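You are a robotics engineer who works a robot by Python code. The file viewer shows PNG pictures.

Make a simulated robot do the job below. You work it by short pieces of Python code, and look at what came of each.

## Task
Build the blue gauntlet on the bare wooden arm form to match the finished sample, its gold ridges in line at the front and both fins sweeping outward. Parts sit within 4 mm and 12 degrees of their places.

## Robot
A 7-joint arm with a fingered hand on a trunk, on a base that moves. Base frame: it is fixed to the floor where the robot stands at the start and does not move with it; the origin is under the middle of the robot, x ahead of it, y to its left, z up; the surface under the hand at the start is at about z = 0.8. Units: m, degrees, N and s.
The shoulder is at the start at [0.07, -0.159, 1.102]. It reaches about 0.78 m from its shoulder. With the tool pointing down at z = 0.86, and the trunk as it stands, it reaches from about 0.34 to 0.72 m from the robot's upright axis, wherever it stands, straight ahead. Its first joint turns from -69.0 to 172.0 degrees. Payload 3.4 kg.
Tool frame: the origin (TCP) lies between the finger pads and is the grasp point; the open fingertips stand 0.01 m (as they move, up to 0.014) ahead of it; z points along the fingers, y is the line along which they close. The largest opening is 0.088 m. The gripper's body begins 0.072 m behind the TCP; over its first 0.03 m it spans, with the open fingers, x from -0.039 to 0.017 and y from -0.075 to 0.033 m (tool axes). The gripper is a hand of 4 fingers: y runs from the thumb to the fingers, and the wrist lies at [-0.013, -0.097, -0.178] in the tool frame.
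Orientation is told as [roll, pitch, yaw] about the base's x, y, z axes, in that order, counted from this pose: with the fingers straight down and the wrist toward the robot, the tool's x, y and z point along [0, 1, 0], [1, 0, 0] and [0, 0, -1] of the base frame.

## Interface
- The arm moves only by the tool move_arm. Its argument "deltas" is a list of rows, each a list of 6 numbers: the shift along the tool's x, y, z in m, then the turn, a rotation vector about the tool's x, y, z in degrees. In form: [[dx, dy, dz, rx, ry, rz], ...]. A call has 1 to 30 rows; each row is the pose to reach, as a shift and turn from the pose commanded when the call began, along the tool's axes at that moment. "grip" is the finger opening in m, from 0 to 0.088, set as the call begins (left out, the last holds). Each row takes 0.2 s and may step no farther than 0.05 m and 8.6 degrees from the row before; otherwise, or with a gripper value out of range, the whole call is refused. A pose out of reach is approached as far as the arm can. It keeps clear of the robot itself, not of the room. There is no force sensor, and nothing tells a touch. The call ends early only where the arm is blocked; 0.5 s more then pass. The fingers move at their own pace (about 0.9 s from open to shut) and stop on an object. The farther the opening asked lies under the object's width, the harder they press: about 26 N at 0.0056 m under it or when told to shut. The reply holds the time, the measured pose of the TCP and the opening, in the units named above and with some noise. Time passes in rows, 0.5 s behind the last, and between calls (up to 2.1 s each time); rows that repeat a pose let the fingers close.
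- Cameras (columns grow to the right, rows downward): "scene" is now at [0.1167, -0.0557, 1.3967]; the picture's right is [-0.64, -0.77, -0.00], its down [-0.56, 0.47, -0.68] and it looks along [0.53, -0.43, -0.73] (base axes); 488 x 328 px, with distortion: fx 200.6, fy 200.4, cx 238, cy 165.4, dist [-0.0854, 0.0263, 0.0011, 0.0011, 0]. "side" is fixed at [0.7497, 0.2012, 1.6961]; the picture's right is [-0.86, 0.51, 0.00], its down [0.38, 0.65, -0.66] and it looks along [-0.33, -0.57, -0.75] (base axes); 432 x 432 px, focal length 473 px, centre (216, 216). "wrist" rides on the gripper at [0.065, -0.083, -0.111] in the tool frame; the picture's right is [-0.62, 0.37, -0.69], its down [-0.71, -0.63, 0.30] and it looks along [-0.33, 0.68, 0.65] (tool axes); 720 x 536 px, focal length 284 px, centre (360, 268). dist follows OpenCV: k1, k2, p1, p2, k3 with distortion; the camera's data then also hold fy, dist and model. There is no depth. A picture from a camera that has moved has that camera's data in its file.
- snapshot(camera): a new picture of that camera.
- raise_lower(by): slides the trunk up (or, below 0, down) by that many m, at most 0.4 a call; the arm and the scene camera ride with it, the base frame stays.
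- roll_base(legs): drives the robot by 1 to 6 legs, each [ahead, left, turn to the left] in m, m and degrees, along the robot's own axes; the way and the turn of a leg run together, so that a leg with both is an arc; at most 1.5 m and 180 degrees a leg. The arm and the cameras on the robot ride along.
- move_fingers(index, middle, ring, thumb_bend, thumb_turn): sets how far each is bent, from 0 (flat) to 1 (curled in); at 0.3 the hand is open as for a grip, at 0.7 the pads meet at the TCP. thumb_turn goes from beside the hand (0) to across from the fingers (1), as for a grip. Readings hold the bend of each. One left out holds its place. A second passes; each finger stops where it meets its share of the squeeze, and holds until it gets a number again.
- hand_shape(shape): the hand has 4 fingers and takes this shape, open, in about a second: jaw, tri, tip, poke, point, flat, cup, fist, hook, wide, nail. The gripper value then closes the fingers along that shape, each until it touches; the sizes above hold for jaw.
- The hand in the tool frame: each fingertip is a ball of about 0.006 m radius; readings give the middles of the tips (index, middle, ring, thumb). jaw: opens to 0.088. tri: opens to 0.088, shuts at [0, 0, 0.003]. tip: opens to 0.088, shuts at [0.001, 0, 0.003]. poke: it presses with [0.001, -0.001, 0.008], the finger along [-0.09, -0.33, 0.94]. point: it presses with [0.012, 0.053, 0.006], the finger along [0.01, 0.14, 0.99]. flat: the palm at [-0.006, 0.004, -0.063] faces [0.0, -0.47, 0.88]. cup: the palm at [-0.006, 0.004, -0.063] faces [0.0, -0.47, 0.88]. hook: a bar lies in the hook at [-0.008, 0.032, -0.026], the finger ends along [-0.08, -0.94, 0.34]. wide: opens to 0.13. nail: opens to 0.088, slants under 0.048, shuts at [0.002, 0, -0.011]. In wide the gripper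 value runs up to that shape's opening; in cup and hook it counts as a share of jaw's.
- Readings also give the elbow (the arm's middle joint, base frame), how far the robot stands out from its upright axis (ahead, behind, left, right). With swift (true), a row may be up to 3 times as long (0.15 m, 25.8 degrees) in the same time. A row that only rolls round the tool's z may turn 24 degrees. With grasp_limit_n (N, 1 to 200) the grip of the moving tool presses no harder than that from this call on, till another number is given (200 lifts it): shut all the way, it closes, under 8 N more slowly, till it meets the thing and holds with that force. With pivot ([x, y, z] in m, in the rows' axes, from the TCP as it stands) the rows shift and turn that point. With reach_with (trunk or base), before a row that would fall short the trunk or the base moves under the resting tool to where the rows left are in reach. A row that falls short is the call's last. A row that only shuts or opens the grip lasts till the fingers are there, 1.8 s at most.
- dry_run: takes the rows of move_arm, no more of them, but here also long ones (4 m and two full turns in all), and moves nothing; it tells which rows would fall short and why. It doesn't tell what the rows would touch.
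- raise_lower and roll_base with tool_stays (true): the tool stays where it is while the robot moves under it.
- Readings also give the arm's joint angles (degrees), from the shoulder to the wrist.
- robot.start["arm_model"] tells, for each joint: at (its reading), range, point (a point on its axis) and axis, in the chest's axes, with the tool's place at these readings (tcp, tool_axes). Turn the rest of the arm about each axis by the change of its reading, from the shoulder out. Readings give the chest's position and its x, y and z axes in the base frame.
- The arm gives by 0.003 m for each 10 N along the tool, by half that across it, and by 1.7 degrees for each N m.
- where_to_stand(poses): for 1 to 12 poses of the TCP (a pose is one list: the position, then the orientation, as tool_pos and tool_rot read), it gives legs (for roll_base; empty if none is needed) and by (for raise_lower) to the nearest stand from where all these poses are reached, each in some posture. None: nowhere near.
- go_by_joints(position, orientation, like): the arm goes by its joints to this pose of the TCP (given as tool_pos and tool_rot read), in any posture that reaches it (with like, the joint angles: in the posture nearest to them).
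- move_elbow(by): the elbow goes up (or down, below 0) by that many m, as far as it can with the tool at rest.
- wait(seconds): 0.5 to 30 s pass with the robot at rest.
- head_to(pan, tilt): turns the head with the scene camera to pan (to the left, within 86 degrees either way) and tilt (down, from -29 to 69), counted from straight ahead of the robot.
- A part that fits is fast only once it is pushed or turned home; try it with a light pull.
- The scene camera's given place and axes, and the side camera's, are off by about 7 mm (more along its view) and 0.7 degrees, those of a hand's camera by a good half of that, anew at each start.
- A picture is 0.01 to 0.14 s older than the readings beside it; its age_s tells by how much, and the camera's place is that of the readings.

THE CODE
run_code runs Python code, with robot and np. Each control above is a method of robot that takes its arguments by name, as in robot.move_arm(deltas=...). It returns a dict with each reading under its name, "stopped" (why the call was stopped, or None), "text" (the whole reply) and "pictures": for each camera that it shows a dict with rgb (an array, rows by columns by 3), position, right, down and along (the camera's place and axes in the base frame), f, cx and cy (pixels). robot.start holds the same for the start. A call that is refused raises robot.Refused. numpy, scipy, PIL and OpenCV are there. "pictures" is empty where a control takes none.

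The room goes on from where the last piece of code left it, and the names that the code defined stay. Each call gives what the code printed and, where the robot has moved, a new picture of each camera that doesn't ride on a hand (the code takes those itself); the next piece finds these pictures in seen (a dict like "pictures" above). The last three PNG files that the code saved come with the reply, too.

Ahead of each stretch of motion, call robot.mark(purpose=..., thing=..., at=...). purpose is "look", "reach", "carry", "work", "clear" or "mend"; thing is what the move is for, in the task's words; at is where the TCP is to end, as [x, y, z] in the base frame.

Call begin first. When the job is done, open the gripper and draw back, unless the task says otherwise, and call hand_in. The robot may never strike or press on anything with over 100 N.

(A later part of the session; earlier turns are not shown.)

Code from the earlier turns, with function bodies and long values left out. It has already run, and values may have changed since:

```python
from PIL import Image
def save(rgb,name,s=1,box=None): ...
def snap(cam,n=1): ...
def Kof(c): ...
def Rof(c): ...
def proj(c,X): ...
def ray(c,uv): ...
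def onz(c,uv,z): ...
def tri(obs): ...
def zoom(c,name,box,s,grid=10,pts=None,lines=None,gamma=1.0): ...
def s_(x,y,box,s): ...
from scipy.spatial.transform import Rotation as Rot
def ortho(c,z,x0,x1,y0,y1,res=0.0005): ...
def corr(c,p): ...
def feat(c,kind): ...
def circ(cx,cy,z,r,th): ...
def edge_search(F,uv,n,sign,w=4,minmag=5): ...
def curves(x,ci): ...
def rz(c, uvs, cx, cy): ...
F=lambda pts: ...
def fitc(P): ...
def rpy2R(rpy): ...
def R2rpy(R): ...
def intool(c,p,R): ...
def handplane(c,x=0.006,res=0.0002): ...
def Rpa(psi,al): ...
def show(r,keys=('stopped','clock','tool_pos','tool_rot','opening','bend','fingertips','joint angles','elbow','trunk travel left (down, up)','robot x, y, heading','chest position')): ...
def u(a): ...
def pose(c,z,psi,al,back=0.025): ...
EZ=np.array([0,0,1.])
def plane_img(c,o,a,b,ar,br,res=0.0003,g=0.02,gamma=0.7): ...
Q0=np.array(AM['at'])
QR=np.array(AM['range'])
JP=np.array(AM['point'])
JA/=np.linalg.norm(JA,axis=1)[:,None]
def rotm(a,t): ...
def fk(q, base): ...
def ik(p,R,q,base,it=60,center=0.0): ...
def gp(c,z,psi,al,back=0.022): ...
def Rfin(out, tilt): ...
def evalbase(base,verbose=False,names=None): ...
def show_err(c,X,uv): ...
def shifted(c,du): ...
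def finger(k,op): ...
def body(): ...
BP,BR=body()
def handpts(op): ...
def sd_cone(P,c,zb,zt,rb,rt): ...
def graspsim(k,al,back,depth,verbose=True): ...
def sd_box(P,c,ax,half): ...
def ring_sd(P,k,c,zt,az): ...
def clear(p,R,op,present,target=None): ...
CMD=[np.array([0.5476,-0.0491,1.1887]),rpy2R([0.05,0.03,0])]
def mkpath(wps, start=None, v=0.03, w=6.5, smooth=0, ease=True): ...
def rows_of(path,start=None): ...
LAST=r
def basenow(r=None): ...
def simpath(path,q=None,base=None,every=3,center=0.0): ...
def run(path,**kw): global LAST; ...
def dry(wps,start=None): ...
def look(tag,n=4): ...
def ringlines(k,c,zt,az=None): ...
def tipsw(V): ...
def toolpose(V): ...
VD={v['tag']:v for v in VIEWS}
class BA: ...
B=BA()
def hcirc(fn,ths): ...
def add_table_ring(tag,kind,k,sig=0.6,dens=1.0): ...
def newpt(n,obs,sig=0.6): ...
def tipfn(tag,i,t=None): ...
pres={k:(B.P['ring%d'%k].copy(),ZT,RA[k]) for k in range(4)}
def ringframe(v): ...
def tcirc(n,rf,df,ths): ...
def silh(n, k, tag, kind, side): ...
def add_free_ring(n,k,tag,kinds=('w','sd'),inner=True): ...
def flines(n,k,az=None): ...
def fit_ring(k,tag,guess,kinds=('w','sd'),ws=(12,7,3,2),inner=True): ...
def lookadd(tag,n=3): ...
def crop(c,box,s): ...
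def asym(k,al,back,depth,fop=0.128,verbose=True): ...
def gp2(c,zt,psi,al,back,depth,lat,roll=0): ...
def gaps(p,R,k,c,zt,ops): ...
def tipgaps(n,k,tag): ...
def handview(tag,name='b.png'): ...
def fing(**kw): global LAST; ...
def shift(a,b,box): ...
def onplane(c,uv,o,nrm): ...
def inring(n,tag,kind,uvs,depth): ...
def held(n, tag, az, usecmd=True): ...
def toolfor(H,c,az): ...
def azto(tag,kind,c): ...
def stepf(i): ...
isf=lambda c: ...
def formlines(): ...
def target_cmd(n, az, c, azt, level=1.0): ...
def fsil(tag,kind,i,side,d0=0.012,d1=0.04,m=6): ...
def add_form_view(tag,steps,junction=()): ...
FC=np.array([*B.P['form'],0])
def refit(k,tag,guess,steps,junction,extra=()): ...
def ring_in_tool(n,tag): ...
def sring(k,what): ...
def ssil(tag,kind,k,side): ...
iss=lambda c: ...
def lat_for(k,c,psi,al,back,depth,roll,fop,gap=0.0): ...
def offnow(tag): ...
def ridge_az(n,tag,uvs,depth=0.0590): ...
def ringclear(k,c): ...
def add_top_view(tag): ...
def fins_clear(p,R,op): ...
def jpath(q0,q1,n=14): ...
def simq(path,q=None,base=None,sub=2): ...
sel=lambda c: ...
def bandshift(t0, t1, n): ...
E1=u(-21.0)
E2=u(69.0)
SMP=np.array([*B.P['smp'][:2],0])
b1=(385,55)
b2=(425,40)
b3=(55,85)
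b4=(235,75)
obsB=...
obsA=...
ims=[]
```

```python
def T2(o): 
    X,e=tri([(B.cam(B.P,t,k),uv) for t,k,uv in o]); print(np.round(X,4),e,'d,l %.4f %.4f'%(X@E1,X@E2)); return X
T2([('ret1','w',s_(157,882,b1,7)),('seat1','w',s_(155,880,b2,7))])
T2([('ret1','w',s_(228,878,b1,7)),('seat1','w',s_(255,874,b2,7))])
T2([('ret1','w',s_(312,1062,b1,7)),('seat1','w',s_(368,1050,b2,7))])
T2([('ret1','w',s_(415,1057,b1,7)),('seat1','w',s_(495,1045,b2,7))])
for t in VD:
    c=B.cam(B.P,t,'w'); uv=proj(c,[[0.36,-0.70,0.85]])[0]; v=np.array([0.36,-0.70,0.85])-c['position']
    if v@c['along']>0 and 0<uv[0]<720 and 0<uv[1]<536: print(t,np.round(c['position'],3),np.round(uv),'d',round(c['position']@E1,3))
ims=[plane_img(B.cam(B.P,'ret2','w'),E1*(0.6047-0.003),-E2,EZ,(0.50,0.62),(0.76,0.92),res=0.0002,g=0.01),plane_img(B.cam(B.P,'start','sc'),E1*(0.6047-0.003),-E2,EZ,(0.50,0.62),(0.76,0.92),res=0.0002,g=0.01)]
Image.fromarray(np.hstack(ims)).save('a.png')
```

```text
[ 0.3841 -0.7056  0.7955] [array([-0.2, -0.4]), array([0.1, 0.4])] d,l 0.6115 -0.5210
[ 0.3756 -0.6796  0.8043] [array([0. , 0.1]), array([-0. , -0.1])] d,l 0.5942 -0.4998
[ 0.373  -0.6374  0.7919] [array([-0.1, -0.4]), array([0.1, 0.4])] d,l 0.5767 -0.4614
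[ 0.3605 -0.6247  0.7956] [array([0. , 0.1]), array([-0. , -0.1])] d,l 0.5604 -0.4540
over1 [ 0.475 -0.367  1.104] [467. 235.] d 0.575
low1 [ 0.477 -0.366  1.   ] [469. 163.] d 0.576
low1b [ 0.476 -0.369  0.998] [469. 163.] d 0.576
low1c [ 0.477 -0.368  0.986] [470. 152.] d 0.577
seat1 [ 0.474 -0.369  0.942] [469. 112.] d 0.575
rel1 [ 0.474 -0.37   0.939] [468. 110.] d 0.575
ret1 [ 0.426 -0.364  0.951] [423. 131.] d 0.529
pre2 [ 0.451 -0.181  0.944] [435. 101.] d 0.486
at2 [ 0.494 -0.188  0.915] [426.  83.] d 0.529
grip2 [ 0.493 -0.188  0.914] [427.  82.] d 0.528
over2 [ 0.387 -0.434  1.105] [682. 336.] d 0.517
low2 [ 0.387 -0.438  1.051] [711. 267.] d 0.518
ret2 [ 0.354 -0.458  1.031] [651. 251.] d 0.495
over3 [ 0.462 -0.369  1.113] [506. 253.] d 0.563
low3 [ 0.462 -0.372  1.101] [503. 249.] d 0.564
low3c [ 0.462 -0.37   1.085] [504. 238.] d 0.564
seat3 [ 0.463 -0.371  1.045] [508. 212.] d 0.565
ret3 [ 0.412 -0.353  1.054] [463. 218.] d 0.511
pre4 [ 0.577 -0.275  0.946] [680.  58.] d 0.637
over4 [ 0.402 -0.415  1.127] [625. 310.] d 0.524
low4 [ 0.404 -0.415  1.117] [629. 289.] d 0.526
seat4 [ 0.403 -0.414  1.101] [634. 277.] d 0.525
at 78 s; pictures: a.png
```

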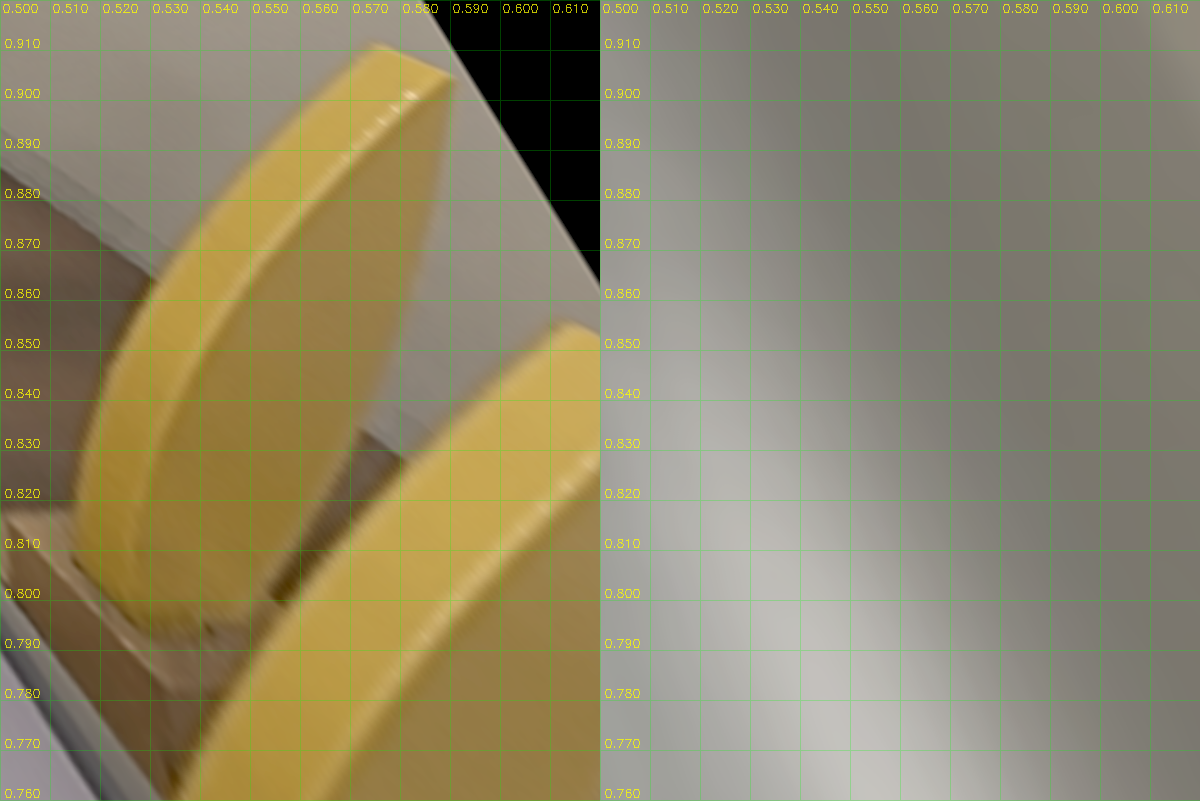

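```python
print(QR)
def dl(d,l,z): return E1*d+E2*l+EZ*z
GO,GZ=0.027,0.065
def gpose(org,out,tilt): return (org+u(out)*GO+EZ*GZ,Rfin(out,tilt))
C1=np.array([0.509,-0.491,0.807])
oB=dl(0.6047,-0.539,0.793); oA=dl(0.5682,-0.473,0.793); oR=C1+u(-111)*0.078; oL=C1+u(69)*0.078
def up(P,h): return (P[0]+EZ*h,P[1])
p0,R0c=CMD[0].copy(),CMD[1].copy(); psi=14.5
rel=[(p0-0.001*EZ,R0c),(p0+0.002*u(psi-90)-0.001*EZ,R0c),(p0+0.006*u(psi+225),R0c),(p0+0.018*u(psi+203)+0.004*EZ,R0c)]
def seq(base,tB=5,tA=10,turn=1,verbose=False):
    b0=basenow(); Rb=rotm(EZ,np.radians(base[2]-b0[2]))
    hov=up(gpose(oB,-111,tB),0.12)
    # pose before the base move that rides to hov
    ph=Rb.T@(hov[0]-np.array([base[0],base[1],base[3]-b0[3]]))+np.array([b0[0],b0[1],0]); Rh=Rb.T@hov[1]
    P1=mkpath([(p0+0.07*u(psi+195)+0.02*EZ,Rpa(psi+5,32)),(ph,Rh)],start=rel[-1],smooth=1.5)
    out=[]; q=np.array(LAST['joint angles']); 
    def go(path,base,name):
        nonlocal q
        mm=99;me=0;mv=0;el=9
        for p,R in path:
            q2,e,m,P=ik(p,R,q,base,it=8); mv=max(mv,np.abs(q2-q).max()); q=q2; mm=min(mm,m); me=max(me,e); el=min(el,P[3]@E2)
        out.append((name,round(mm),round(me*1000),round(mv),round(el,2)))
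        if verbose: print(name,len(path),np.round(q),'marg',round(mm),'err',round(me,4),'step',round(mv),'elbow',np.round(P[3],2),'el l',round(el,2),'wrist',np.round(P[5],2))
    go(rel+P1,b0,'ret')
    gB=gpose(oB,-111,tB); gR=gpose(oR,-111,tB); gA=gpose(oA,-111,tA); gL=gpose(oL,69,tA)
    go(mkpath([gB],start=hov),base,'B')
    go(mkpath([up(gB,.06),up(gR,.05),gR],start=gB),base,'R')
    go(mkpath([up(gR,.08),up(gA,.08),gA],start=gR),base,'A')
    w=[up(gA,.07)]
    for f,(d,l) in zip([0.2,0.5,0.8],[(0.50,-0.38),(0.48,-0.25),(0.55,-0.15)]):
        w.append((dl(d,l,0.94),Rfin(-111+turn*180*f,tA)))
    w+=[up(gL,.05),gL]
    go(mkpath(w,start=gA,smooth=1),base,'L')
    return out
import time
t0=time.time()
for base in [(0.10,-0.15,0,1.2),(0.14,-0.15,0,1.1)]:
    for turn in(1,-1):
        print(base,turn); seq(base,turn=turn,verbose=True)
print(time.time()-t0)
```

```text
[[ -66.  170.]
 [ -23.  147.]
 [-147.  147.]
 [   2.  144.]
 [-164.  164.]
 [-115.  115.]
 [-172.  172.]]
(0.1, -0.15, 0, 1.2) 1
ret 18 [ 113.  127.   76.   91.   91.   60. -172.] marg 0 err 0.0833 step 14 elbow [-0.06 -0.4   1.04] el l -0.4 wrist [ 0.16 -0.59  1.06]
B 5 [ 125.  127.   53.   81.   91.   46. -172.] marg 0 err 0.1164 step 6 elbow [ 0.05 -0.54  1.1 ] el l -0.5 wrist [ 0.26 -0.74  1.04]
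R 12 [ 106.  110.   50.  111.   54.   35. -138.] marg 0 err 0.1113 step 8 elbow [ 0.1  -0.58  1.16] el l -0.51 wrist [ 0.37 -0.58  1.05]
A 12 [ 112.  134.   55.   99.   90.   40. -172.] marg 0 err 0.0776 step 8 elbow [ 0.01 -0.52  1.12] el l -0.51 wrist [ 0.25 -0.68  1.03]
L 33 [ 170.  147.  -51.   93.   95.  115. -172.] marg 0 err 0.6376 step 9 elbow [ 0.14 -0.44  0.95] el l -0.49 wrist [ 0.3  -0.26  0.79]
(0.1, -0.15, 0, 1.2) -1
ret 18 [ 113.  127.   76.   91.   91.   60. -172.] marg 0 err 0.0833 step 14 elbow [-0.06 -0.4   1.04] el l -0.4 wrist [ 0.16 -0.59  1.06]
B 5 [ 125.  127.   53.   81.   91.   46. -172.] marg 0 err 0.1164 step 6 elbow [ 0.05 -0.54  1.1 ] el l -0.5 wrist [ 0.26 -0.74  1.04]
R 12 [ 106.  110.   50.  111.   54.   35. -138.] marg 0 err 0.1113 step 8 elbow [ 0.1  -0.58  1.16] el l -0.51 wrist [ 0.37 -0.58  1.05]
A 12 [ 112.  134.   55.   99.   90.   40. -172.] marg 0 err 0.0776 step 8 elbow [ 0.01 -0.52  1.12] el l -0.51 wrist [ 0.25 -0.68  1.03]
L 33 [170. 138. -26.  99.  86. 115.  81.] marg 0 err 0.4739 step 30 elbow [ 0.16 -0.48  0.98] el l -0.49 wrist [ 0.4  -0.38  0.86]
(0.14, -0.15, 0, 1.1) 1
ret 18 [ 112.  128.   95.   92.   91.   79. -172.] marg 0 err 0.0809 step 15 elbow [-0.07 -0.4   1.05] el l -0.4 wrist [ 0.12 -0.59  1.16]
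B 5 [ 117.  134.   75.   91.   89.   62. -172.] marg 0 err 0.1042 step 5 elbow [ 0.06 -0.53  1.02] el l -0.48 wrist [ 0.26 -0.74  1.04]
R 12 [ 104.  125.   72.  123.   69.   53. -153.] marg 0 err 0.101 step 6 elbow [ 0.08 -0.55  1.06] el l -0.49 wrist [ 0.37 -0.58  1.05]
A 12 [ 115.  145.   76.  109.   89.   63. -172.] marg 0 err 0.074 step 6 elbow [ 0.02 -0.49  1.01] el l -0.49 wrist [ 0.25 -0.68  1.03]
L 33 [ 170.  147.  -41.   92.  111.  115. -172.] marg 0 err 0.5954 step 10 elbow [ 0.19 -0.44  0.86] el l -0.46 wrist [ 0.39 -0.29  0.7 ]
(0.14, -0.15, 0, 1.1) -1
ret 18 [ 112.  128.   95.   92.   91.   79. -172.] marg 0 err 0.0809 step 15 elbow [-0.07 -0.4   1.05] el l -0.4 wrist [ 0.12 -0.59  1.16]
B 5 [ 117.  134.   75.   91.   89.   62. -172.] marg 0 err 0.1042 step 5 elbow [ 0.06 -0.53  1.02] el l -0.48 wrist [ 0.26 -0.74  1.04]
R 12 [ 104.  125.   72.  123.   69.   53. -153.] marg 0 err 0.101 step 6 elbow [ 0.08 -0.55  1.06] el l -0.49 wrist [ 0.37 -0.58  1.05]
A 12 [ 115.  145.   76.  109.   89.   63. -172.] marg 0 err 0.074 step 6 elbow [ 0.02 -0.49  1.01] el l -0.49 wrist [ 0.25 -0.68  1.03]
L 33 [105.  51.  59.  87. 124. 101.  54.] marg 0 err 0.2099 step 23 elbow [ 0.4  -0.51  1.14] el l -0.49 wrist [ 0.65 -0.39  1.04]
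2.6184864044189453
at 78 s; pictures: none, as the robot has not moved
```

```python
print(fk(np.array(LAST['joint angles']),basenow())[0],LAST['tool_pos'])
print('JP',np.round(JP,3),'JA',np.round(JA,2),Q0)
def ikl(p,R,q,base,it=60,center=0.0,lim=QR):
    q=np.array(q,float)
    for _ in range(it):
        pp,RR,P,A=fk(q,base); e=np.r_[p-pp,0.2*Rot.from_matrix(R@RR.T).as_rotvec()]
        J=np.vstack([np.cross(A,pp-P).T,0.2*A.T]); free=np.ones(7,bool)
        for _2 in range(3):
            Jf=J*free; Ji=Jf.T@np.linalg.inv(Jf@Jf.T+1e-5*np.eye(6)); dq=Ji@e
            if center:
                s=(q-QR.mean(1))/((QR[:,1]-QR[:,0])/2); dq+=(np.eye(7)-Ji@Jf)@(-center*s**5*free)
            bad=free&(((q<=lim[:,0]+1e-6)&(dq<0))|((q>=lim[:,1]-1e-6)&(dq>0)))
            if not bad.any(): break
            free&=~bad
        m=np.abs(dq).max(); dq*=min(1,0.25/max(m,1e-9)); q=np.clip(q+np.degrees(dq),lim[:,0],lim[:,1])
        if m<1e-4: break
    pp,RR,P,A=fk(q,base); e=np.r_[p-pp,0.2*Rot.from_matrix(R@RR.T).as_rotvec()]
    return q,np.linalg.norm(e),np.minimum(q-QR[:,0],QR[:,1]-q).min(),P
rng=np.random.default_rng(0)
def sols(p,R,base,n=25):
    S=[]
    for i in range(n):
        q,e,m,P=ikl(p,R,rng.uniform(QR[:,0],QR[:,1])*0.8+0.2*QR.mean(1),base,it=50,center=0.15)
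        if e<0.002 and not any(np.abs(q-s[0]).max()<20 for s in S): S.append((q,m,P))
    return sorted(S,key=lambda s:-s[1])
base=(0.14,-0.15,0,1.1)
for n,g in [('B',gpose(oB,-111,5)),('R',gpose(oR,-111,5)),('A',gpose(oA,-111,10)),('L',gpose(oL,69,10))]:
    for q,m,P in sols(*g,base): print(n,np.round(q),round(m),'elbow',np.round(P[3],2),'wrist',np.round(P[5],2))
```

```text
[ 0.4938 -0.4672  0.989 ] [0.4927, -0.4699, 0.9874]
JP [[ 0.069 -0.091  0.   ]
 [ 0.069 -0.158  0.   ]
 [ 0.118 -0.195  0.058]
 [ 0.247 -0.26   0.193]
 [ 0.321 -0.206  0.229]
 [ 0.449 -0.059  0.265]
 [ 0.482 -0.059  0.221]] JA [[ 0.   -1.    0.  ]
 [ 0.76 -0.   -0.65]
 [ 0.58 -0.45  0.68]
 [-0.6   0.33  0.73]
 [ 0.64  0.74  0.18]
 [-0.61  0.64 -0.46]
 [ 0.6  -0.   -0.8 ]] [ 139.49   26.69   68.04   80.58  104.04   76.13 -129.98]
B [117.  42. -75.  93. -77.  75.  63.] 40 elbow [ 0.38 -0.51  1.18] wrist [ 0.26 -0.74  1.03]
B [ 131.   44.  -75.   92.   94.  -65. -118.] 39 elbow [ 0.35 -0.52  1.21] wrist [ 0.26 -0.74  1.03]
B [ -35.   40. -105.   92. -110.  -82.  -25.] 31 elbow [ 0.1  -0.51  0.94] wrist [ 0.26 -0.74  1.03]
B [ 63. 127.  84.  92. -43. -31. -39.] 20 elbow [ 0.08 -0.55  1.16] wrist [ 0.26 -0.74  1.03]
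B [ 10. 127.  97.  92.  41. -30. -99.] 20 elbow [ 0.19 -0.55  1.25] wrist [ 0.26 -0.74  1.03]
B [ 77. 128.  81.  92. 121.  37. 150.] 19 elbow [ 0.06 -0.54  1.13] wrist [ 0.26 -0.74  1.03]
B [ -17.  130.  102.   93. -110.   44.   65.] 17 elbow [ 0.26 -0.54  1.25] wrist [ 0.26 -0.74  1.03]
B [ 97. 131.  77.  92. -77. -49. -23.] 16 elbow [ 0.05 -0.54  1.07] wrist [ 0.26 -0.74  1.03]
B [  8.  33. -97.  92.  32. 109. 134.] 6 elbow [ 0.24 -0.48  0.88] wrist [ 0.26 -0.74  1.03]
R [ 131.   12.  -60.  123.  112.  -56. -122.] 21 elbow [ 0.42 -0.39  1.27] wrist [ 0.37 -0.58  1.05]
R [  72.  122.   90.  124.   73.   37. -146.] 20 elbow [ 0.09 -0.56  1.14] wrist [ 0.37 -0.58  1.05]
R [  44.  124.  106.  124.   75.   23. -137.] 20 elbow [ 0.12 -0.55  1.2 ] wrist [ 0.37 -0.58  1.05]
R [ -40.   43. -123.  124. -121.  -76.   14.] 20 elbow [ 0.1  -0.52  0.95] wrist [ 0.37 -0.58  1.05]
R [  76.  122.   88.  124. -107.  -39.   33.] 20 elbow [ 0.09 -0.56  1.13] wrist [ 0.37 -0.58  1.05]
R [  51.  123.  102.  124. -105.  -27.   40.] 20 elbow [ 0.11 -0.56  1.19] wrist [ 0.37 -0.58  1.05]
R [128.  10. -61. 124. -66.  59.  60.] 20 elbow [ 0.43 -0.38  1.25] wrist [ 0.37 -0.58  1.05]
R [100.  -2. -74. 124. -54.  84.  74.] 20 elbow [ 0.49 -0.33  1.14] wrist [ 0.37 -0.58  1.05]
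R [ 13. 132. 120. 123.  44.   5. -95.] 15 elbow [ 0.18 -0.53  1.27] wrist [ 0.37 -0.58  1.05]
R [  4. 137. 123. 124. -51.   5.   6.] 10 elbow [ 0.21 -0.52  1.29] wrist [ 0.37 -0.58  1.05]
R [  7. 135. 122. 124. 154.  -4. 159.] 10 elbow [ 0.2  -0.52  1.28] wrist [ 0.37 -0.58  1.05]
R [  23.    7. -116.  124.   12.  115.  144.] 0 elbow [ 0.33 -0.37  0.85] wrist [ 0.37 -0.58  1.05]
A [ 130.   37.  -76.  110.   98.  -72. -126.] 34 elbow [ 0.37 -0.5   1.23] wrist [ 0.25 -0.68  1.03]
A [129.  37. -76. 110. -81.  73.  55.] 34 elbow [ 0.38 -0.5   1.22] wrist [ 0.25 -0.68  1.03]
A [ -37.   29. -103.  110. -108.  -86.  -17.] 29 elbow [ 0.08 -0.47  0.91] wrist [ 0.25 -0.68  1.03]
A [ -20.   26. -101.  110.   60.  100.  157.] 15 elbow [ 0.13 -0.46  0.87] wrist [ 0.25 -0.68  1.03]
A [ 34. 134.  88. 110.  14. -21. -81.] 13 elbow [ 0.11 -0.53  1.24] wrist [ 0.25 -0.68  1.03]
A [   2.  135.   96.  110. -116.   35.   62.] 12 elbow [ 0.21 -0.52  1.28] wrist [ 0.25 -0.68  1.03]
A [  -5.  136.   98.  110.   70.  -39. -121.] 11 elbow [ 0.23 -0.52  1.28] wrist [ 0.25 -0.68  1.03]
A [ 61. 136.  82. 110. -43. -25. -35.] 11 elbow [ 0.05 -0.52  1.19] wrist [ 0.25 -0.68  1.03]
A [ 71. 137.  80. 110. 123.  31. 155.] 10 elbow [ 0.03 -0.52  1.16] wrist [ 0.25 -0.68  1.03]
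L [ 120.   40.   31.   87.  -40.  -90. -136.] 25 elbow [ 0.42 -0.48  1.19] wrist [ 0.65 -0.39  1.04]
L [ 128.   22.    9.   87.  -19.  -81. -151.] 21 elbow [ 0.43 -0.41  1.24] wrist [ 0.65 -0.39  1.04]
L [114.  46.  44.  87. 132.  95.  50.] 20 elbow [ 0.41 -0.5   1.17] wrist [ 0.65 -0.39  1.04]
L [ 108.   50.   53.   87.  -53.  -99. -127.] 16 elbow [ 0.4  -0.51  1.15] wrist [ 0.65 -0.39  1.04]
L [ 118.  -18.  -36.   87. -148.   86.  -11.] 5 elbow [ 0.46 -0.24  1.21] wrist [ 0.65 -0.39  1.04]
L [117. -19. -38.  87.  34. -87. 168.] 4 elbow [ 0.46 -0.23  1.2 ] wrist [ 0.65 -0.39  1.04]
L [ -66.  134. -136.   87.  -48.  -95. -130.] 0 elbow [ 0.41 -0.5   1.17] wrist [ 0.65 -0.39  1.04]
at 78 s; pictures: none, as the robot has not moved
```

```python
def finpaths(tB=5,tA=10,turn=1,opt=0):
    gB=gpose(oB,-111,tB); gR=gpose(oR,-111,tB); hov=up(gB,.12)
    if opt==0:
        gA=gpose(oA,-111,tA); gL=gpose(oL,69,tA); f=lambda o:Rfin(o,tA); mid=[]
    P={}
    P['B']=mkpath([gB],start=hov,v=0.04)
    P['R']=mkpath([up(gB,.06),up(gR,.05),gR],start=gB,v=0.04)
    P['A']=mkpath([up(gR,.08),up(gA,.08),gA],start=gR,v=0.04)
    w=[up(gA,.07)]
    for fr,(d,l) in zip([0.2,0.5,0.8],[(0.50,-0.38),(0.48,-0.25),(0.55,-0.15)]):
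        w.append((dl(d,l,0.94),Rfin(-111+turn*180*fr,tA)))
    w+=[up(gL,.05),gL]
    P['L']=mkpath(w,start=gA,smooth=1,w=8,v=0.04)
    return hov,P
def simall(P,q,base,verbose=False,center=0.0):
    MM=99;MV=0;EL=9
    for name,path in P.items():
        mm=99;me=0;mv=0;el=9
        for p,R in path:
            q2,e,m,J=ikl(p,R,q,base,it=5,center=center); mv=max(mv,np.abs(q2-q).max()); q=q2; mm=min(mm,m); me=max(me,e); el=min(el,J[3]@E2)
            if e>0.004: 
                if verbose: print('fail',name,np.round(p,3),np.round(q))
                return -1,name,q
        if verbose: print(name,len(path),np.round(q),'marg',round(mm),'err',round(me,4),'step',round(mv),'elbow',np.round(J[3],2),'el l',round(el,2),'wrist',np.round(J[5],2))
        MM=min(MM,mm);MV=max(MV,mv);EL=min(EL,el)
    return round(MM),(round(MV),round(EL,2)),q
FP={t:finpaths(turn=t) for t in(1,-1)}
t0=time.time()
for base in [(0.14,-0.15,0,1.1),(0.10,-0.15,0,1.2),(0.12,-0.15,-20,1.1),(0.10,-0.12,-20,1.2),(0.12,-0.12,-35,1.15)]:
    print('BASE',base)
    for q,m,P in sols(*FP[1][0],base,n=14):
        if m<8: continue
        print('  ',np.round(q),round(m),np.round(P[3],2),[simall(FP[t][1],q,base)[:2] for t in(1,-1)])
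    print(time.time()-t0)
```

```text
BASE (0.14, -0.15, 0, 1.1)
   [133.  32. -90.  93. -91.  79.  74.] 36 [ 0.37 -0.48  1.25] [(0, (7, np.float64(-0.36))), (-1, 'L')]
   [ 138.   32.  -89.   93.   85.  -76. -106.] 32 [ 0.36 -0.48  1.26] [(0, (9, np.float64(-0.36))), (-1, 'L')]
   [ -40.   52.  -91.   93. -105.  -95.  -17.] 20 [ 0.11 -0.55  0.99] [(0, (14, np.float64(-0.47))), (-1, 'L')]
   [108. 129.  96.  93. -86. -76. -15.] 18 [ 0.06 -0.54  1.06] [(-1, 'L'), (-1, 'L')]
   [ 70. 133. 102.  93. -59. -54. -23.] 14 [ 0.05 -0.53  1.16] [(-1, 'L'), (-1, 'L')]
   [ 66. 134. 103.  93. 126.  51. 155.] 13 [ 0.05 -0.53  1.18] [(-1, 'L'), (-1, 'L')]
2.1358389854431152
BASE (0.1, -0.15, 0, 1.2)
   [124.  38. -74.  91. -82.  68.  68.] 46 [ 0.34 -0.5   1.31] [(9, (7, np.float64(-0.39))), (-1, 'L')]
   [ 131.   39.  -73.   91.   93.  -63. -112.] 39 [ 0.32 -0.51  1.33] [(0, (8, np.float64(-0.41))), (-1, 'L')]
   [ -40.   48. -108.   91. -106.  -77.  -18.] 26 [ 0.07 -0.53  1.07] [(-1, 'L'), (-1, 'L')]
   [ 82. 124.  84.  91. -69. -43. -19.] 23 [ 0.04 -0.56  1.22] [(11, (18, np.float64(-0.51))), (-1, 'L')]
   [ 35. 124.  99.  91. -15. -26. -53.] 23 [ 0.1  -0.55  1.31] [(0, (14, np.float64(-0.5))), (-1, 'L')]
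   [ -16.  133.  108.   91. -116.   40.   74.] 14 [ 0.23 -0.53  1.36] [(3, (30, np.float64(-0.51))), (-1, 'L')]
3.6224746704101562
BASE (0.12, -0.15, -20, 1.1)
   [111.  99.  82.  92. -84. -67.  -5.] 48 [ 0.02 -0.58  1.09] [(2, (10, np.float64(-0.53))), (-1, 'L')]
   [ 86. 100. 103.  92. -80. -63.  -6.] 44 [ 0.02 -0.58  1.11] [(0, (12, np.float64(-0.53))), (-1, 'L')]
   [123.   8. -72.  92. -86.  76.  82.] 31 [ 0.33 -0.46  1.24] [(0, (8, np.float64(-0.34))), (-1, 'L')]
   [ -42.   79. -120.   92.  -89.  -71.   -5.] 24 [ 0.03 -0.58  1.07] [(-1, 'L'), (-1, 'L')]
   [150.  23. -51.  92.  62. -48. -91.] 20 [ 0.22 -0.49  1.31] [(2, (27, np.float64(-0.45))), (-1, 'L')]
4.8571577072143555
BASE (0.1, -0.12, -20, 1.2)
   [ 82.  93.  89.  81. -74. -46. -16.] 54 [ 0.03 -0.56  1.2 ] [(5, (13, np.float64(-0.51))), (-1, 'L')]
   [121.  23. -52.  81. -91.  57.  78.] 46 [ 0.27 -0.49  1.31] [(1, (11, np.float64(-0.39))), (-1, 'L')]
   [ 131.   32.  -43.   81.   73.  -46. -100.] 39 [ 0.23 -0.51  1.34] [(7, (13, np.float64(-0.46))), (-1, 'L')]
   [147.  48. -30.  81.  34. -30. -81.] 23 [ 0.15 -0.54  1.33] [(6, (11, np.float64(-0.49))), (-1, 'L')]
   [ -53.   86. -133.   81.  -77.  -48.  -15.] 13 [ 0.03 -0.56  1.19] [(-1, 'B'), (-1, 'B')]
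6.000729322433472
BASE (0.12, -0.12, -35, 1.15)
   [126.  68.  41.  78. -59. -44. -18.] 44 [ 0.03 -0.56  1.2 ] [(-1, 'L'), (-1, 'L')]
   [128.  13. -38.  78.  74. -52. -91.] 36 [ 0.23 -0.48  1.3 ] [(-1, 'L'), (-1, 'L')]
   [136.  27. -22.  78.  46. -39. -80.] 34 [ 0.16 -0.51  1.31] [(-1, 'L'), (-1, 'L')]
   [121.   5. -49.  78. -93.  62.  87.] 28 [ 0.26 -0.47  1.28] [(-1, 'L'), (-1, 'L')]
   [103.  -5. -74.  78. 112. -81. -89.] 18 [ 0.31 -0.45  1.2 ] [(-1, 'L'), (-1, 'L')]
   [101.  -5. -76.  78. -66.  82.  91.] 18 [ 0.31 -0.45  1.2 ] [(-1, 'L'), (-1, 'L')]
7.567118167877197
at 78 s; pictures: none, as the robot has not moved
```

```python
def Rf2(out,tilt,flip):
    R=Rfin(out,tilt)
    return R@np.diag([-1,-1,1.]) if flip else R
def gp2(org,out,tilt,flip): return (org+u(out)*GO+EZ*GZ,Rf2(out,tilt,flip))
def best(p,R,base,seeds):
    b=(-99,None,None)
    for q0 in seeds:
        q,e,m,P=ikl(p,R,q0,base,it=40,center=0.2)
        sc=m if e<0.002 else -e*1000
        if sc>b[0]: b=(sc,q,P)
    return b
seeds=[[120,40,31,87,-40,-90,-136],[114,46,44,87,132,95,50],[130,37,-76,110,98,-72,-126],[129,37,-76,110,-81,73,55],[100,60,60,90,0,-60,0],[100,60,60,90,0,60,0]]
for base in [(0.14,-0.15,0,1.1),(0.14,-0.15,0,1.2),(0.10,-0.15,0,1.2),(0.12,-0.15,-20,1.2),(0.08,-0.10,-20,1.2),(0.12,-0.12,-35,1.2),(0.14,-0.2,15,1.2)]:
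    print('BASE',base)
    for n,g in [('L away t0',gp2(oL,69,0,0)),('L away t10',gp2(oL,69,10,0)),('A away t10',gp2(oA,-111,10,1)),('A away t0',gp2(oA,-111,0,1)),('L tow t10',gp2(oL,69,10,1))]:
        sc,q,P=best(*g,base,seeds); print('  ',n,round(sc),np.round(q),np.round(P[3],2),np.round(P[5],2))
```

```text
BASE (0.14, -0.15, 0, 1.1)
   L away t0 23 [ 115.   52.   44.   89.  -46.  -92. -137.] [ 0.39 -0.51  1.16] [ 0.64 -0.42  1.05]
   L away t10 23 [ 118.   43.   37.   87.  -44.  -92. -133.] [ 0.41 -0.49  1.18] [ 0.65 -0.39  1.04]
   A away t10 36 [117.  31. -58.  79.  19. -79. 120.] [ 0.42 -0.47  1.19] [ 0.44 -0.72  1.04]
   A away t0 42 [111.  22. -62.  86.  26. -73. 121.] [ 0.45 -0.44  1.18] [ 0.45 -0.69  1.04]
   L tow t10 7 [150.  -1.  -8. 137.  32.  25. -21.] [ 0.37 -0.31  1.33] [ 0.46 -0.34  1.05]
BASE (0.14, -0.15, 0, 1.2)
   L away t0 31 [ 97.  49.  50.  82. 128.  84.  39.] [ 0.41 -0.5   1.21] [ 0.64 -0.42  1.05]
   L away t10 31 [ 101.   40.   41.   79.  -49.  -84. -136.] [ 0.43 -0.47  1.22] [ 0.65 -0.39  1.04]
   A away t10 42 [103.  39. -44.  70.  21. -73. 125.] [ 0.41 -0.5   1.23] [ 0.44 -0.72  1.04]
   A away t0 47 [ 96.  27. -52.  78.  34. -68. 124.] [ 0.45 -0.46  1.21] [ 0.45 -0.69  1.04]
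   L tow t10 15 [126.   6.  -4. 129.  25.  41. -14.] [ 0.45 -0.34  1.34] [ 0.46 -0.34  1.05]
BASE (0.1, -0.15, 0, 1.2)
   L away t0 26 [  93.   42.   53.   68.  -49.  -88. -146.] [ 0.39 -0.48  1.19] [ 0.64 -0.42  1.05]
   L away t10 26 [  96.   33.   42.   65.  -45.  -89. -142.] [ 0.41 -0.45  1.21] [ 0.65 -0.39  1.04]
   A away t10 37 [ 99.  38. -41.  62.  21. -78. 129.] [ 0.38 -0.5   1.21] [ 0.44 -0.72  1.04]
   A away t0 41 [ 94.  26. -51.  70.  34. -74. 129.] [ 0.41 -0.45  1.2 ] [ 0.45 -0.69  1.04]
   L tow t10 23 [125.   1.  -6. 121.  28.  32. -14.] [ 0.41 -0.32  1.34] [ 0.46 -0.34  1.05]
BASE (0.12, -0.15, -20, 1.2)
   L away t0 21 [  90.   11.   52.   51.  -44.  -93. -151.] [ 0.38 -0.45  1.18] [ 0.64 -0.42  1.05]
   L away t10 20 [  90.    4.   44.   47.  -42.  -95. -147.] [ 0.39 -0.42  1.18] [ 0.65 -0.39  1.04]
   A away t10 33 [ 96.  16. -37.  57.  24. -82. 133.] [ 0.35 -0.5   1.21] [ 0.44 -0.72  1.04]
   A away t0 28 [ 94.   5. -46.  65.  32. -77. 135.] [ 0.38 -0.46  1.2 ] [ 0.45 -0.69  1.04]
   L tow t10 31 [118.   9.  24. 113.  46.  45. -56.] [ 0.36 -0.44  1.31] [ 0.46 -0.34  1.05]
BASE (0.08, -0.1, -20, 1.2)
   L away t0 -15 [  78.   -4.   23.    6.  -19. -109. -172.] [ 0.35 -0.33  1.12] [ 0.63 -0.41  1.05]
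   L away t10 -19 [ 76.   2.  88.  21.  92. 113.  24.] [ 0.35 -0.35  1.13] [ 0.63 -0.38  1.06]
   A away t10 -14 [ 73.  35.  72.   9. 107. 108. -31.] [ 0.26 -0.48  1.12] [ 0.43 -0.71  1.04]
   A away t0 12 [ 75.  34.  55.  14. 116. 103. -23.] [ 0.26 -0.48  1.12] [ 0.45 -0.69  1.04]
   L tow t10 43 [108.  26.  37. 101.  47.  48. -81.] [ 0.29 -0.46  1.26] [ 0.46 -0.34  1.05]
BASE (0.12, -0.12, -35, 1.2)
   L away t0 -15 [ 75. -20.  85.   2.  95. 112.  10.] [ 0.36 -0.33  1.13] [ 0.63 -0.41  1.06]
   L away t10 -19 [  79.  -23.   18.   11.  -22. -108. -163.] [ 0.35 -0.33  1.13] [ 0.63 -0.38  1.05]
   A away t10 -6 [ 76.  23.  67.  16. 108. 107. -26.] [ 0.25 -0.51  1.13] [ 0.43 -0.72  1.04]
   A away t0 23 [ 85.   3. -40.  32.  24. -92. 146.] [ 0.29 -0.47  1.16] [ 0.45 -0.69  1.04]
   L tow t10 36 [102.  13.  47. 101.  47.  53. -84.] [ 0.29 -0.48  1.24] [ 0.46 -0.34  1.05]
BASE (0.14, -0.2, 15, 1.2)
   L away t0 37 [ 107.   67.   39.   95.  -53.  -78. -134.] [ 0.44 -0.54  1.22] [ 0.64 -0.42  1.05]
   L away t10 37 [ 116.   49.   18.   93.  -39.  -72. -135.] [ 0.48 -0.48  1.26] [ 0.65 -0.39  1.04]
   A away t10 33 [  79.   35.  -62.   85. -119.   82.  -81.] [ 0.49 -0.46  1.15] [ 0.44 -0.72  1.04]
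   A away t0 39 [  78.   28.  -64.   91. -117.   76.  -76.] [ 0.51 -0.43  1.14] [ 0.45 -0.69  1.04]
   L tow t10 7 [126.   7. -12. 137.  24.  45.  -1.] [ 0.49 -0.31  1.34] [ 0.46 -0.34  1.05]
at 78 s; pictures: none, as the robot has not moved
```

```python
def finpaths(tB=5,tA=8,var=0):
    gB=gpose(oB,-111,tB); gR=gpose(oR,-111,tB); hov=up(gB,.12)
    gA=gpose(oA,-111,tA); gL=gpose(oL,69,tA)
    P={}
    P['B']=mkpath([gB],start=hov,v=0.05)
    P['R']=mkpath([up(gB,.06),up(gR,.05),gR],start=gB,v=0.05)
    P['A']=mkpath([up(gR,.08),up(gA,.08),gA],start=gR,v=0.05)
    w=[up(gA,.07)]
    V=[[(0.2,0.52,-0.38,0.93),(0.5,0.52,-0.24,0.93),(0.8,0.58,-0.14,0.93)],
       [(0.1,0.52,-0.36,0.93),(0.35,0.54,-0.2,0.93),(0.7,0.62,-0.12,0.93)],
       [(0.3,0.52,-0.38,0.93),(0.7,0.50,-0.25,0.93),(0.95,0.56,-0.15,0.93)]][var]
    for fr,d,l,z in V: w.append((dl(d,l,z),Rfin(-111+180*fr,tA)))
    w+=[up(gL,.05),gL]
    P['L']=mkpath(w,start=gA,smooth=1,w=8,v=0.05)
    return hov,P
FP=[finpaths(var=v) for v in range(3)]
t0=time.time(); res=[]
st={'back-':[82,124,84,91,-69,-43,-19],'front+':[124,38,-74,91,-82,68,68],'front-':[131,39,-73,91,93,-63,-112]}
for x in(0.10,0.14,0.18):
  for y in(-0.12,-0.18):
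    for h in(-10,5):
        base=(x,y,h,1.2); line=[]
        for n,q0 in st.items():
            q,e,m,P=ikl(*FP[0][0],q0,base,it=50,center=0.15)
            if e>0.002: line.append(n+' x'); continue
            r=[simall(FP[v][1],q,base) for v in range(3)]
            line.append(n+' '+' '.join('%d/%s'%(a[0],a[1][0] if a[0]>=0 else a[1]) for a in r))
        print(base,' | '.join(line))
print(time.time()-t0)
```

```text
(0.1, -0.12, -10, 1.2) back- 11/15 8/15 11/15 | front+ 4/9 9/9 0/14 | front- 0/10 0/9 0/14
(0.1, -0.12, 5, 1.2) back- 10/25 9/25 13/25 | front+ 16/10 15/10 9/12 | front- 0/10 0/12 0/12
(0.1, -0.18, -10, 1.2) back- 11/16 6/16 12/16 | front+ 0/8 2/8 0/13 | front- 0/9 0/9 0/13
(0.1, -0.18, 5, 1.2) back- 7/33 4/33 8/33 | front+ 9/8 4/8 2/11 | front- 0/10 0/11 0/11
(0.14, -0.12, -10, 1.2) back- 14/16 10/16 14/16 | front+ 2/9 5/9 0/12 | front- 0/10 0/11 0/12
(0.14, -0.12, 5, 1.2) back- 3/33 1/33 6/33 | front+ 13/10 10/10 7/11 | front- 0/10 0/10 0/11
(0.14, -0.18, -10, 1.2) back- 11/18 1/18 16/18 | front+ 0/8 0/8 0/11 | front- 0/10 0/10 0/11
(0.14, -0.18, 5, 1.2) back- 0/33 0/33 0/33 | front+ 7/9 0/9 1/10 | front- 0/9 0/10 0/10
(0.18, -0.12, -10, 1.2) back- 15/18 7/18 16/18 | front+ 1/10 3/10 0/11 | front- 0/10 0/10 0/11
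(0.18, -0.12, 5, 1.2) back- 0/19 0/21 0/19 | front+ 12/11 6/11 6/11 | front- 0/11 0/15 0/11
(0.18, -0.18, -10, 1.2) back- 6/23 -1/L 11/23 | front+ 0/8 -1/L 0/10 | front- 0/9 -1/L 0/10
(0.18, -0.18, 5, 1.2) back- 0/20 -1/L 0/20 | front+ 4/9 -1/L 0/10 | front- 0/13 -1/L 0/14
15.817040920257568
at 78 s; pictures: none, as the robot has not moved
```

```python
for base,n in [((0.14,-0.13,-10,1.2),'back-'),((0.12,-0.11,5,1.2),'front+')]:
    q,e,m,P=ikl(*FP[0][0],st[n],base,it=50,center=0.15); print(base,n,np.round(q))
    for k,path in FP[0][1].items():
        for i,(p,R) in enumerate(path):
            q,e,m,J=ikl(p,R,q,base,it=6)
            if i==len(path)-1 or (k=='L' and i%2==0): print(' ',k,i,np.round(q),round(m),np.round(J[3],2))
def finpaths1(tB=5,tA=8):
    gA=gp2(oA,-111,tA,1); gL=gp2(oL,69,tA,1); gB=gpose(oB,-111,tB); gR=gpose(oR,-111,tB); hov=up(gA,.12)
    P={'A':mkpath([gA],start=hov,v=0.05)}
    w=[up(gA,.07)]
    for fr,d,l,z in [(0.3,0.52,-0.38,0.93),(0.6,0.52,-0.24,0.93),(0.9,0.58,-0.14,0.93)]: w.append((dl(d,l,z),Rf2(-111-180*fr,tA,1)))
    w+=[up(gL,.05),gL]; P['L']=mkpath(w,start=gA,smooth=1,w=8,v=0.05)
    P['B']=mkpath([up(gL,.08),(dl(0.52,-0.2,0.96),Rfin(-111,0)),(dl(0.52,-0.4,0.96),Rfin(-111,0)),up(gB,.08),gB],start=gL,v=0.05)
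    P['R']=mkpath([up(gB,.06),up(gR,.05),gR],start=gB,v=0.05)
    return hov,P
hov1,P1=finpaths1()
for base in [(0.10,-0.15,0,1.2),(0.12,-0.15,-10,1.2),(0.12,-0.15,-20,1.2),(0.10,-0.15,0,1.1),(0.12,-0.15,-10,1.1)]:
    print('BASE',base)
    for q,m,P in sols(*hov1,base,n=14):
        if m>8: print('  ',np.round(q),round(m),np.round(P[3],2),simall(P1,q,base)[:2])
```

```text
(0.14, -0.13, -10, 1.2) back- [ 86. 115.  83.  89. -70. -46. -22.]
  B 2 [ 94. 106.  55.  79. -54. -28. -39.] 41 [ 0.08 -0.56  1.18]
  R 7 [  72.   98.   77.  110. -125.  -27.   47.] 34 [ 0.12 -0.57  1.2 ]
  A 7 [ 84. 115.  62.  99. -67. -21. -23.] 32 [ 0.04 -0.54  1.2 ]
  L 0 [ 81. 117.  68. 102. -70. -24. -19.] 30 [ 0.03 -0.54  1.21]
  L 2 [ 81. 123.  76. 110. -69. -34. -24.] 24 [ 0.01 -0.52  1.21]
  L 4 [ 83. 125.  74. 117. -66. -40. -37.] 22 [ 0.   -0.52  1.21]
  L 6 [ 85. 123.  74. 122. -65. -46. -46.] 22 [ 0.01 -0.52  1.2 ]
  L 8 [ 86. 116.  73. 123. -64. -51. -53.] 21 [ 0.04 -0.54  1.2 ]
  L 10 [ 87. 108.  73. 124. -63. -55. -59.] 20 [ 0.07 -0.56  1.2 ]
  L 12 [ 88.  98.  73. 123. -62. -60. -64.] 21 [ 0.12 -0.57  1.19]
  L 14 [ 88.  85.  73. 118. -60. -65. -71.] 26 [ 0.18 -0.58  1.19]
  L 16 [ 88.  72.  74. 110. -57. -71. -80.] 34 [ 0.25 -0.57  1.19]
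  L 18 [ 88.  60.  75. 102. -56. -79. -89.] 36 [ 0.3  -0.55  1.19]
  L 20 [  88.   50.   75.   92.  -57.  -88. -102.] 27 [ 0.34 -0.53  1.19]
  L 22 [  88.   43.   75.   81.  -60.  -98. -118.] 17 [ 0.37 -0.5   1.18]
  L 24 [  85.   37.   73.   72.  -66. -101. -133.] 14 [ 0.39 -0.48  1.17]
  L 25 [  82.   35.   72.   69.  -67.  -99. -135.] 16 [ 0.39 -0.48  1.16]
(0.12, -0.11, 5, 1.2) front+ [120.  52. -81.  78. -80.  76.  73.]
  B 2 [109.  65. -55.  68. -82.  61.  66.] 54 [ 0.32 -0.52  1.22]
  R 7 [115.  32. -51. 106. -59.  55.  52.] 38 [ 0.43 -0.41  1.28]
  A 7 [120.  58. -62.  90. -77.  63.  52.] 50 [ 0.34 -0.5   1.25]
  L 0 [121.  54. -67.  93. -77.  66.  54.] 49 [ 0.35 -0.49  1.27]
  L 2 [124.  46. -74. 101. -81.  75.  50.] 40 [ 0.37 -0.47  1.29]
  L 4 [124.  41. -73. 109. -88.  80.  36.] 35 [ 0.38 -0.45  1.3 ]
  L 6 [123.  35. -70. 114. -94.  81.  24.] 30 [ 0.4  -0.43  1.31]
  L 8 [ 122.   29.  -66.  117. -100.   81.   17.] 27 [ 0.42 -0.4   1.31]
  L 10 [ 121.   22.  -61.  119. -105.   79.   10.] 25 [ 0.43 -0.37  1.32]
  L 12 [ 121.   14.  -55.  120. -109.   78.    6.] 24 [ 0.45 -0.33  1.32]
  L 14 [ 120.    7.  -50.  116. -114.   78.    4.] 28 [ 0.45 -0.29  1.32]
  L 16 [ 118.    0.  -45.  111. -119.   79.    3.] 23 [ 0.46 -0.26  1.32]
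  L 18 [ 117.   -5.  -42.  104. -125.   80.    2.] 18 [ 0.46 -0.23  1.31]
  L 20 [ 114.   -7.  -41.   95. -132.   82.   -3.] 16 [ 0.46 -0.22  1.3 ]
  L 22 [ 110.   -6.  -41.   85. -140.   83.  -10.] 17 [ 0.47 -0.23  1.28]
  L 24 [ 104.   -5.  -41.   77. -144.   82.  -15.] 18 [ 0.48 -0.23  1.25]
  L 25 [ 101.   -3.  -40.   74. -143.   80.  -15.] 20 [ 0.48 -0.24  1.23]
BASE (0.1, -0.15, 0, 1.2)
   [124.  33. -52.  74.  10. -83. 131.] 32 [ 0.36 -0.48  1.31] (-1, 'L')
   [102.  22. -71.  74.  40. -92. 112.] 23 [ 0.42 -0.44  1.24] (-1, 'L')
   [  92.   19.  -79.   74. -128.   98.  -74.] 17 [ 0.42 -0.43  1.21] (-1, 'L')
   [154.  58. -30.  74. 143.  91. -18.] 16 [ 0.25 -0.55  1.31] (-1, 'L')
BASE (0.12, -0.15, -10, 1.2)
   [116.  18. -51.  75.  19. -84. 127.] 31 [ 0.38 -0.47  1.3 ] (-1, 'L')
   [ 99.   9. -71.  75.  44. -94. 111.] 21 [ 0.41 -0.43  1.23] (-1, 'L')
   [  95.    8.  -76.   75. -131.   97.  -72.] 18 [ 0.42 -0.43  1.22] (-1, 'B')
BASE (0.12, -0.15, -20, 1.2)
   [109.   5. -51.  70.  27. -90. 126.] 25 [ 0.37 -0.46  1.28] (-1, 'L')
   [  94.   -2.  -75.   70. -130.  100.  -67.] 15 [ 0.39 -0.43  1.21] (-1, 'B')
   [123.  55.  24.  70. 128. 101.  -6.] 14 [ 0.2  -0.58  1.27] (-1, 'L')
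BASE (0.1, -0.15, 0, 1.1)
   [119.  21. -74.  74.  25. -98. 114.] 17 [ 0.39 -0.43  1.22] (-1, 'L')
BASE (0.12, -0.15, -10, 1.1)
   [115.   9. -72.  75.  29. -99. 113.] 16 [ 0.39 -0.43  1.21] (-1, 'L')
   [155.  47. -19.  75. 144. 103. -18.] 12 [ 0.22 -0.54  1.26] (-1, 'L')
   [ 105.    7.  -83.   75. -139.  105.  -75.] 10 [ 0.41 -0.42  1.17] (-1, 'L')
at 78 s; pictures: none, as the robot has not moved
```

```python
for base in [(0.13,-0.16,-8,1.21),(0.13,-0.16,-12,1.21),(0.14,-0.15,-5,1.21),(0.15,-0.16,-10,1.21),(0.13,-0.15,-10,1.21)]:
    for q0 in ([86,115,83,89,-70,-46,-22],[95,115,75,89,-70,-46,-22]):
        q,e,m,P=ikl(*FP[0][0],q0,base,it=50); print(base,np.round(q),[simall(FP[v][1],q,base)[:2] for v in(0,2)],np.round(simall(FP[0][1],q,base)[2]))
print(pres)
c=B.cam(B.P,'seat4','sd')
Lb=[np.array([[0.22,0.22,z],[0.22,-0.22,z],[-0.22,-0.22,z],[-0.22,0.22,z],[0.22,0.22,z]]) for z in(0.25,)]
Lb+=[L@rotm(EZ,np.radians(-10)).T+[0.13,-0.16,0] for L in Lb]
zoom(c,'a.png',(0,0,432,432),2,grid=0,lines=Lb)
print('BP extents',BP.min(0),BP.max(0),BR.min(),BR.max(),len(BP))
```

```text
(0.13, -0.16, -8, 1.21) [ 84. 119.  83.  97. -74. -42. -16.] [(16, (18, np.float64(-0.52))), (17, (18, np.float64(-0.52)))] [  81.   34.   72.   68.  -66.  -97. -132.]
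(0.13, -0.16, -8, 1.21) [ 91. 120.  79.  97. -78. -45. -15.] [(16, (17, np.float64(-0.52))), (18, (17, np.float64(-0.52)))] [  84.   33.   68.   68.  -63.  -95. -133.]
(0.13, -0.16, -12, 1.21) [ 83. 114.  84.  97. -75. -42. -14.] [(14, (18, np.float64(-0.53))), (15, (18, np.float64(-0.53)))] [  80.   27.   73.   64.  -67.  -99. -134.]
(0.13, -0.16, -12, 1.21) [ 91. 114.  79.  97. -79. -45. -13.] [(16, (16, np.float64(-0.53))), (17, (16, np.float64(-0.53)))] [  83.   26.   69.   64.  -64.  -97. -135.]
(0.14, -0.15, -5, 1.21) [ 86. 123.  81.  94. -70. -43. -22.] [(15, (20, np.float64(-0.5))), (17, (20, np.float64(-0.5)))] [  82.   41.   70.   74.  -66.  -95. -132.]
(0.14, -0.15, -5, 1.21) [ 92. 124.  79.  94. -75. -47. -20.] [(13, (17, np.float64(-0.5))), (15, (17, np.float64(-0.5)))] [  85.   40.   66.   74.  -63.  -93. -133.]
(0.15, -0.16, -10, 1.21) [ 84. 120.  82.  98. -73. -42. -18.] [(14, (19, np.float64(-0.52))), (18, (19, np.float64(-0.52)))] [  81.   34.   72.   74.  -67.  -96. -130.]
(0.15, -0.16, -10, 1.21) [ 91. 120.  79.  98. -77. -46. -16.] [(14, (17, np.float64(-0.52))), (19, (17, np.float64(-0.52)))] [  84.   34.   68.   74.  -64.  -94. -131.]
(0.13, -0.15, -10, 1.21) [ 84. 115.  83.  94. -73. -43. -17.] [(15, (18, np.float64(-0.52))), (16, (18, np.float64(-0.52)))] [  81.   31.   72.   65.  -67.  -98. -134.]
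(0.13, -0.15, -10, 1.21) [ 92. 116.  79.  94. -77. -46. -16.] [(17, (16, np.float64(-0.52))), (17, (16, np.float64(-0.52)))] [  83.   30.   68.   65.  -63.  -96. -135.]
{0: (array([ 0.5083, -0.4926]), 0.847, 159.0), 1: (array([ 0.5083, -0.4926]), 0.9, 159.0), 2: (array([ 0.5083, -0.4926]), 0.953, 159.0), 3: (array([ 0.5083, -0.4926]), 1.006, 159.0)}
BP extents [-0.039 -0.097 -0.178] [ 0.068  0.018 -0.069] 0.008 0.042 95
at 78 s; pictures: a.png
```

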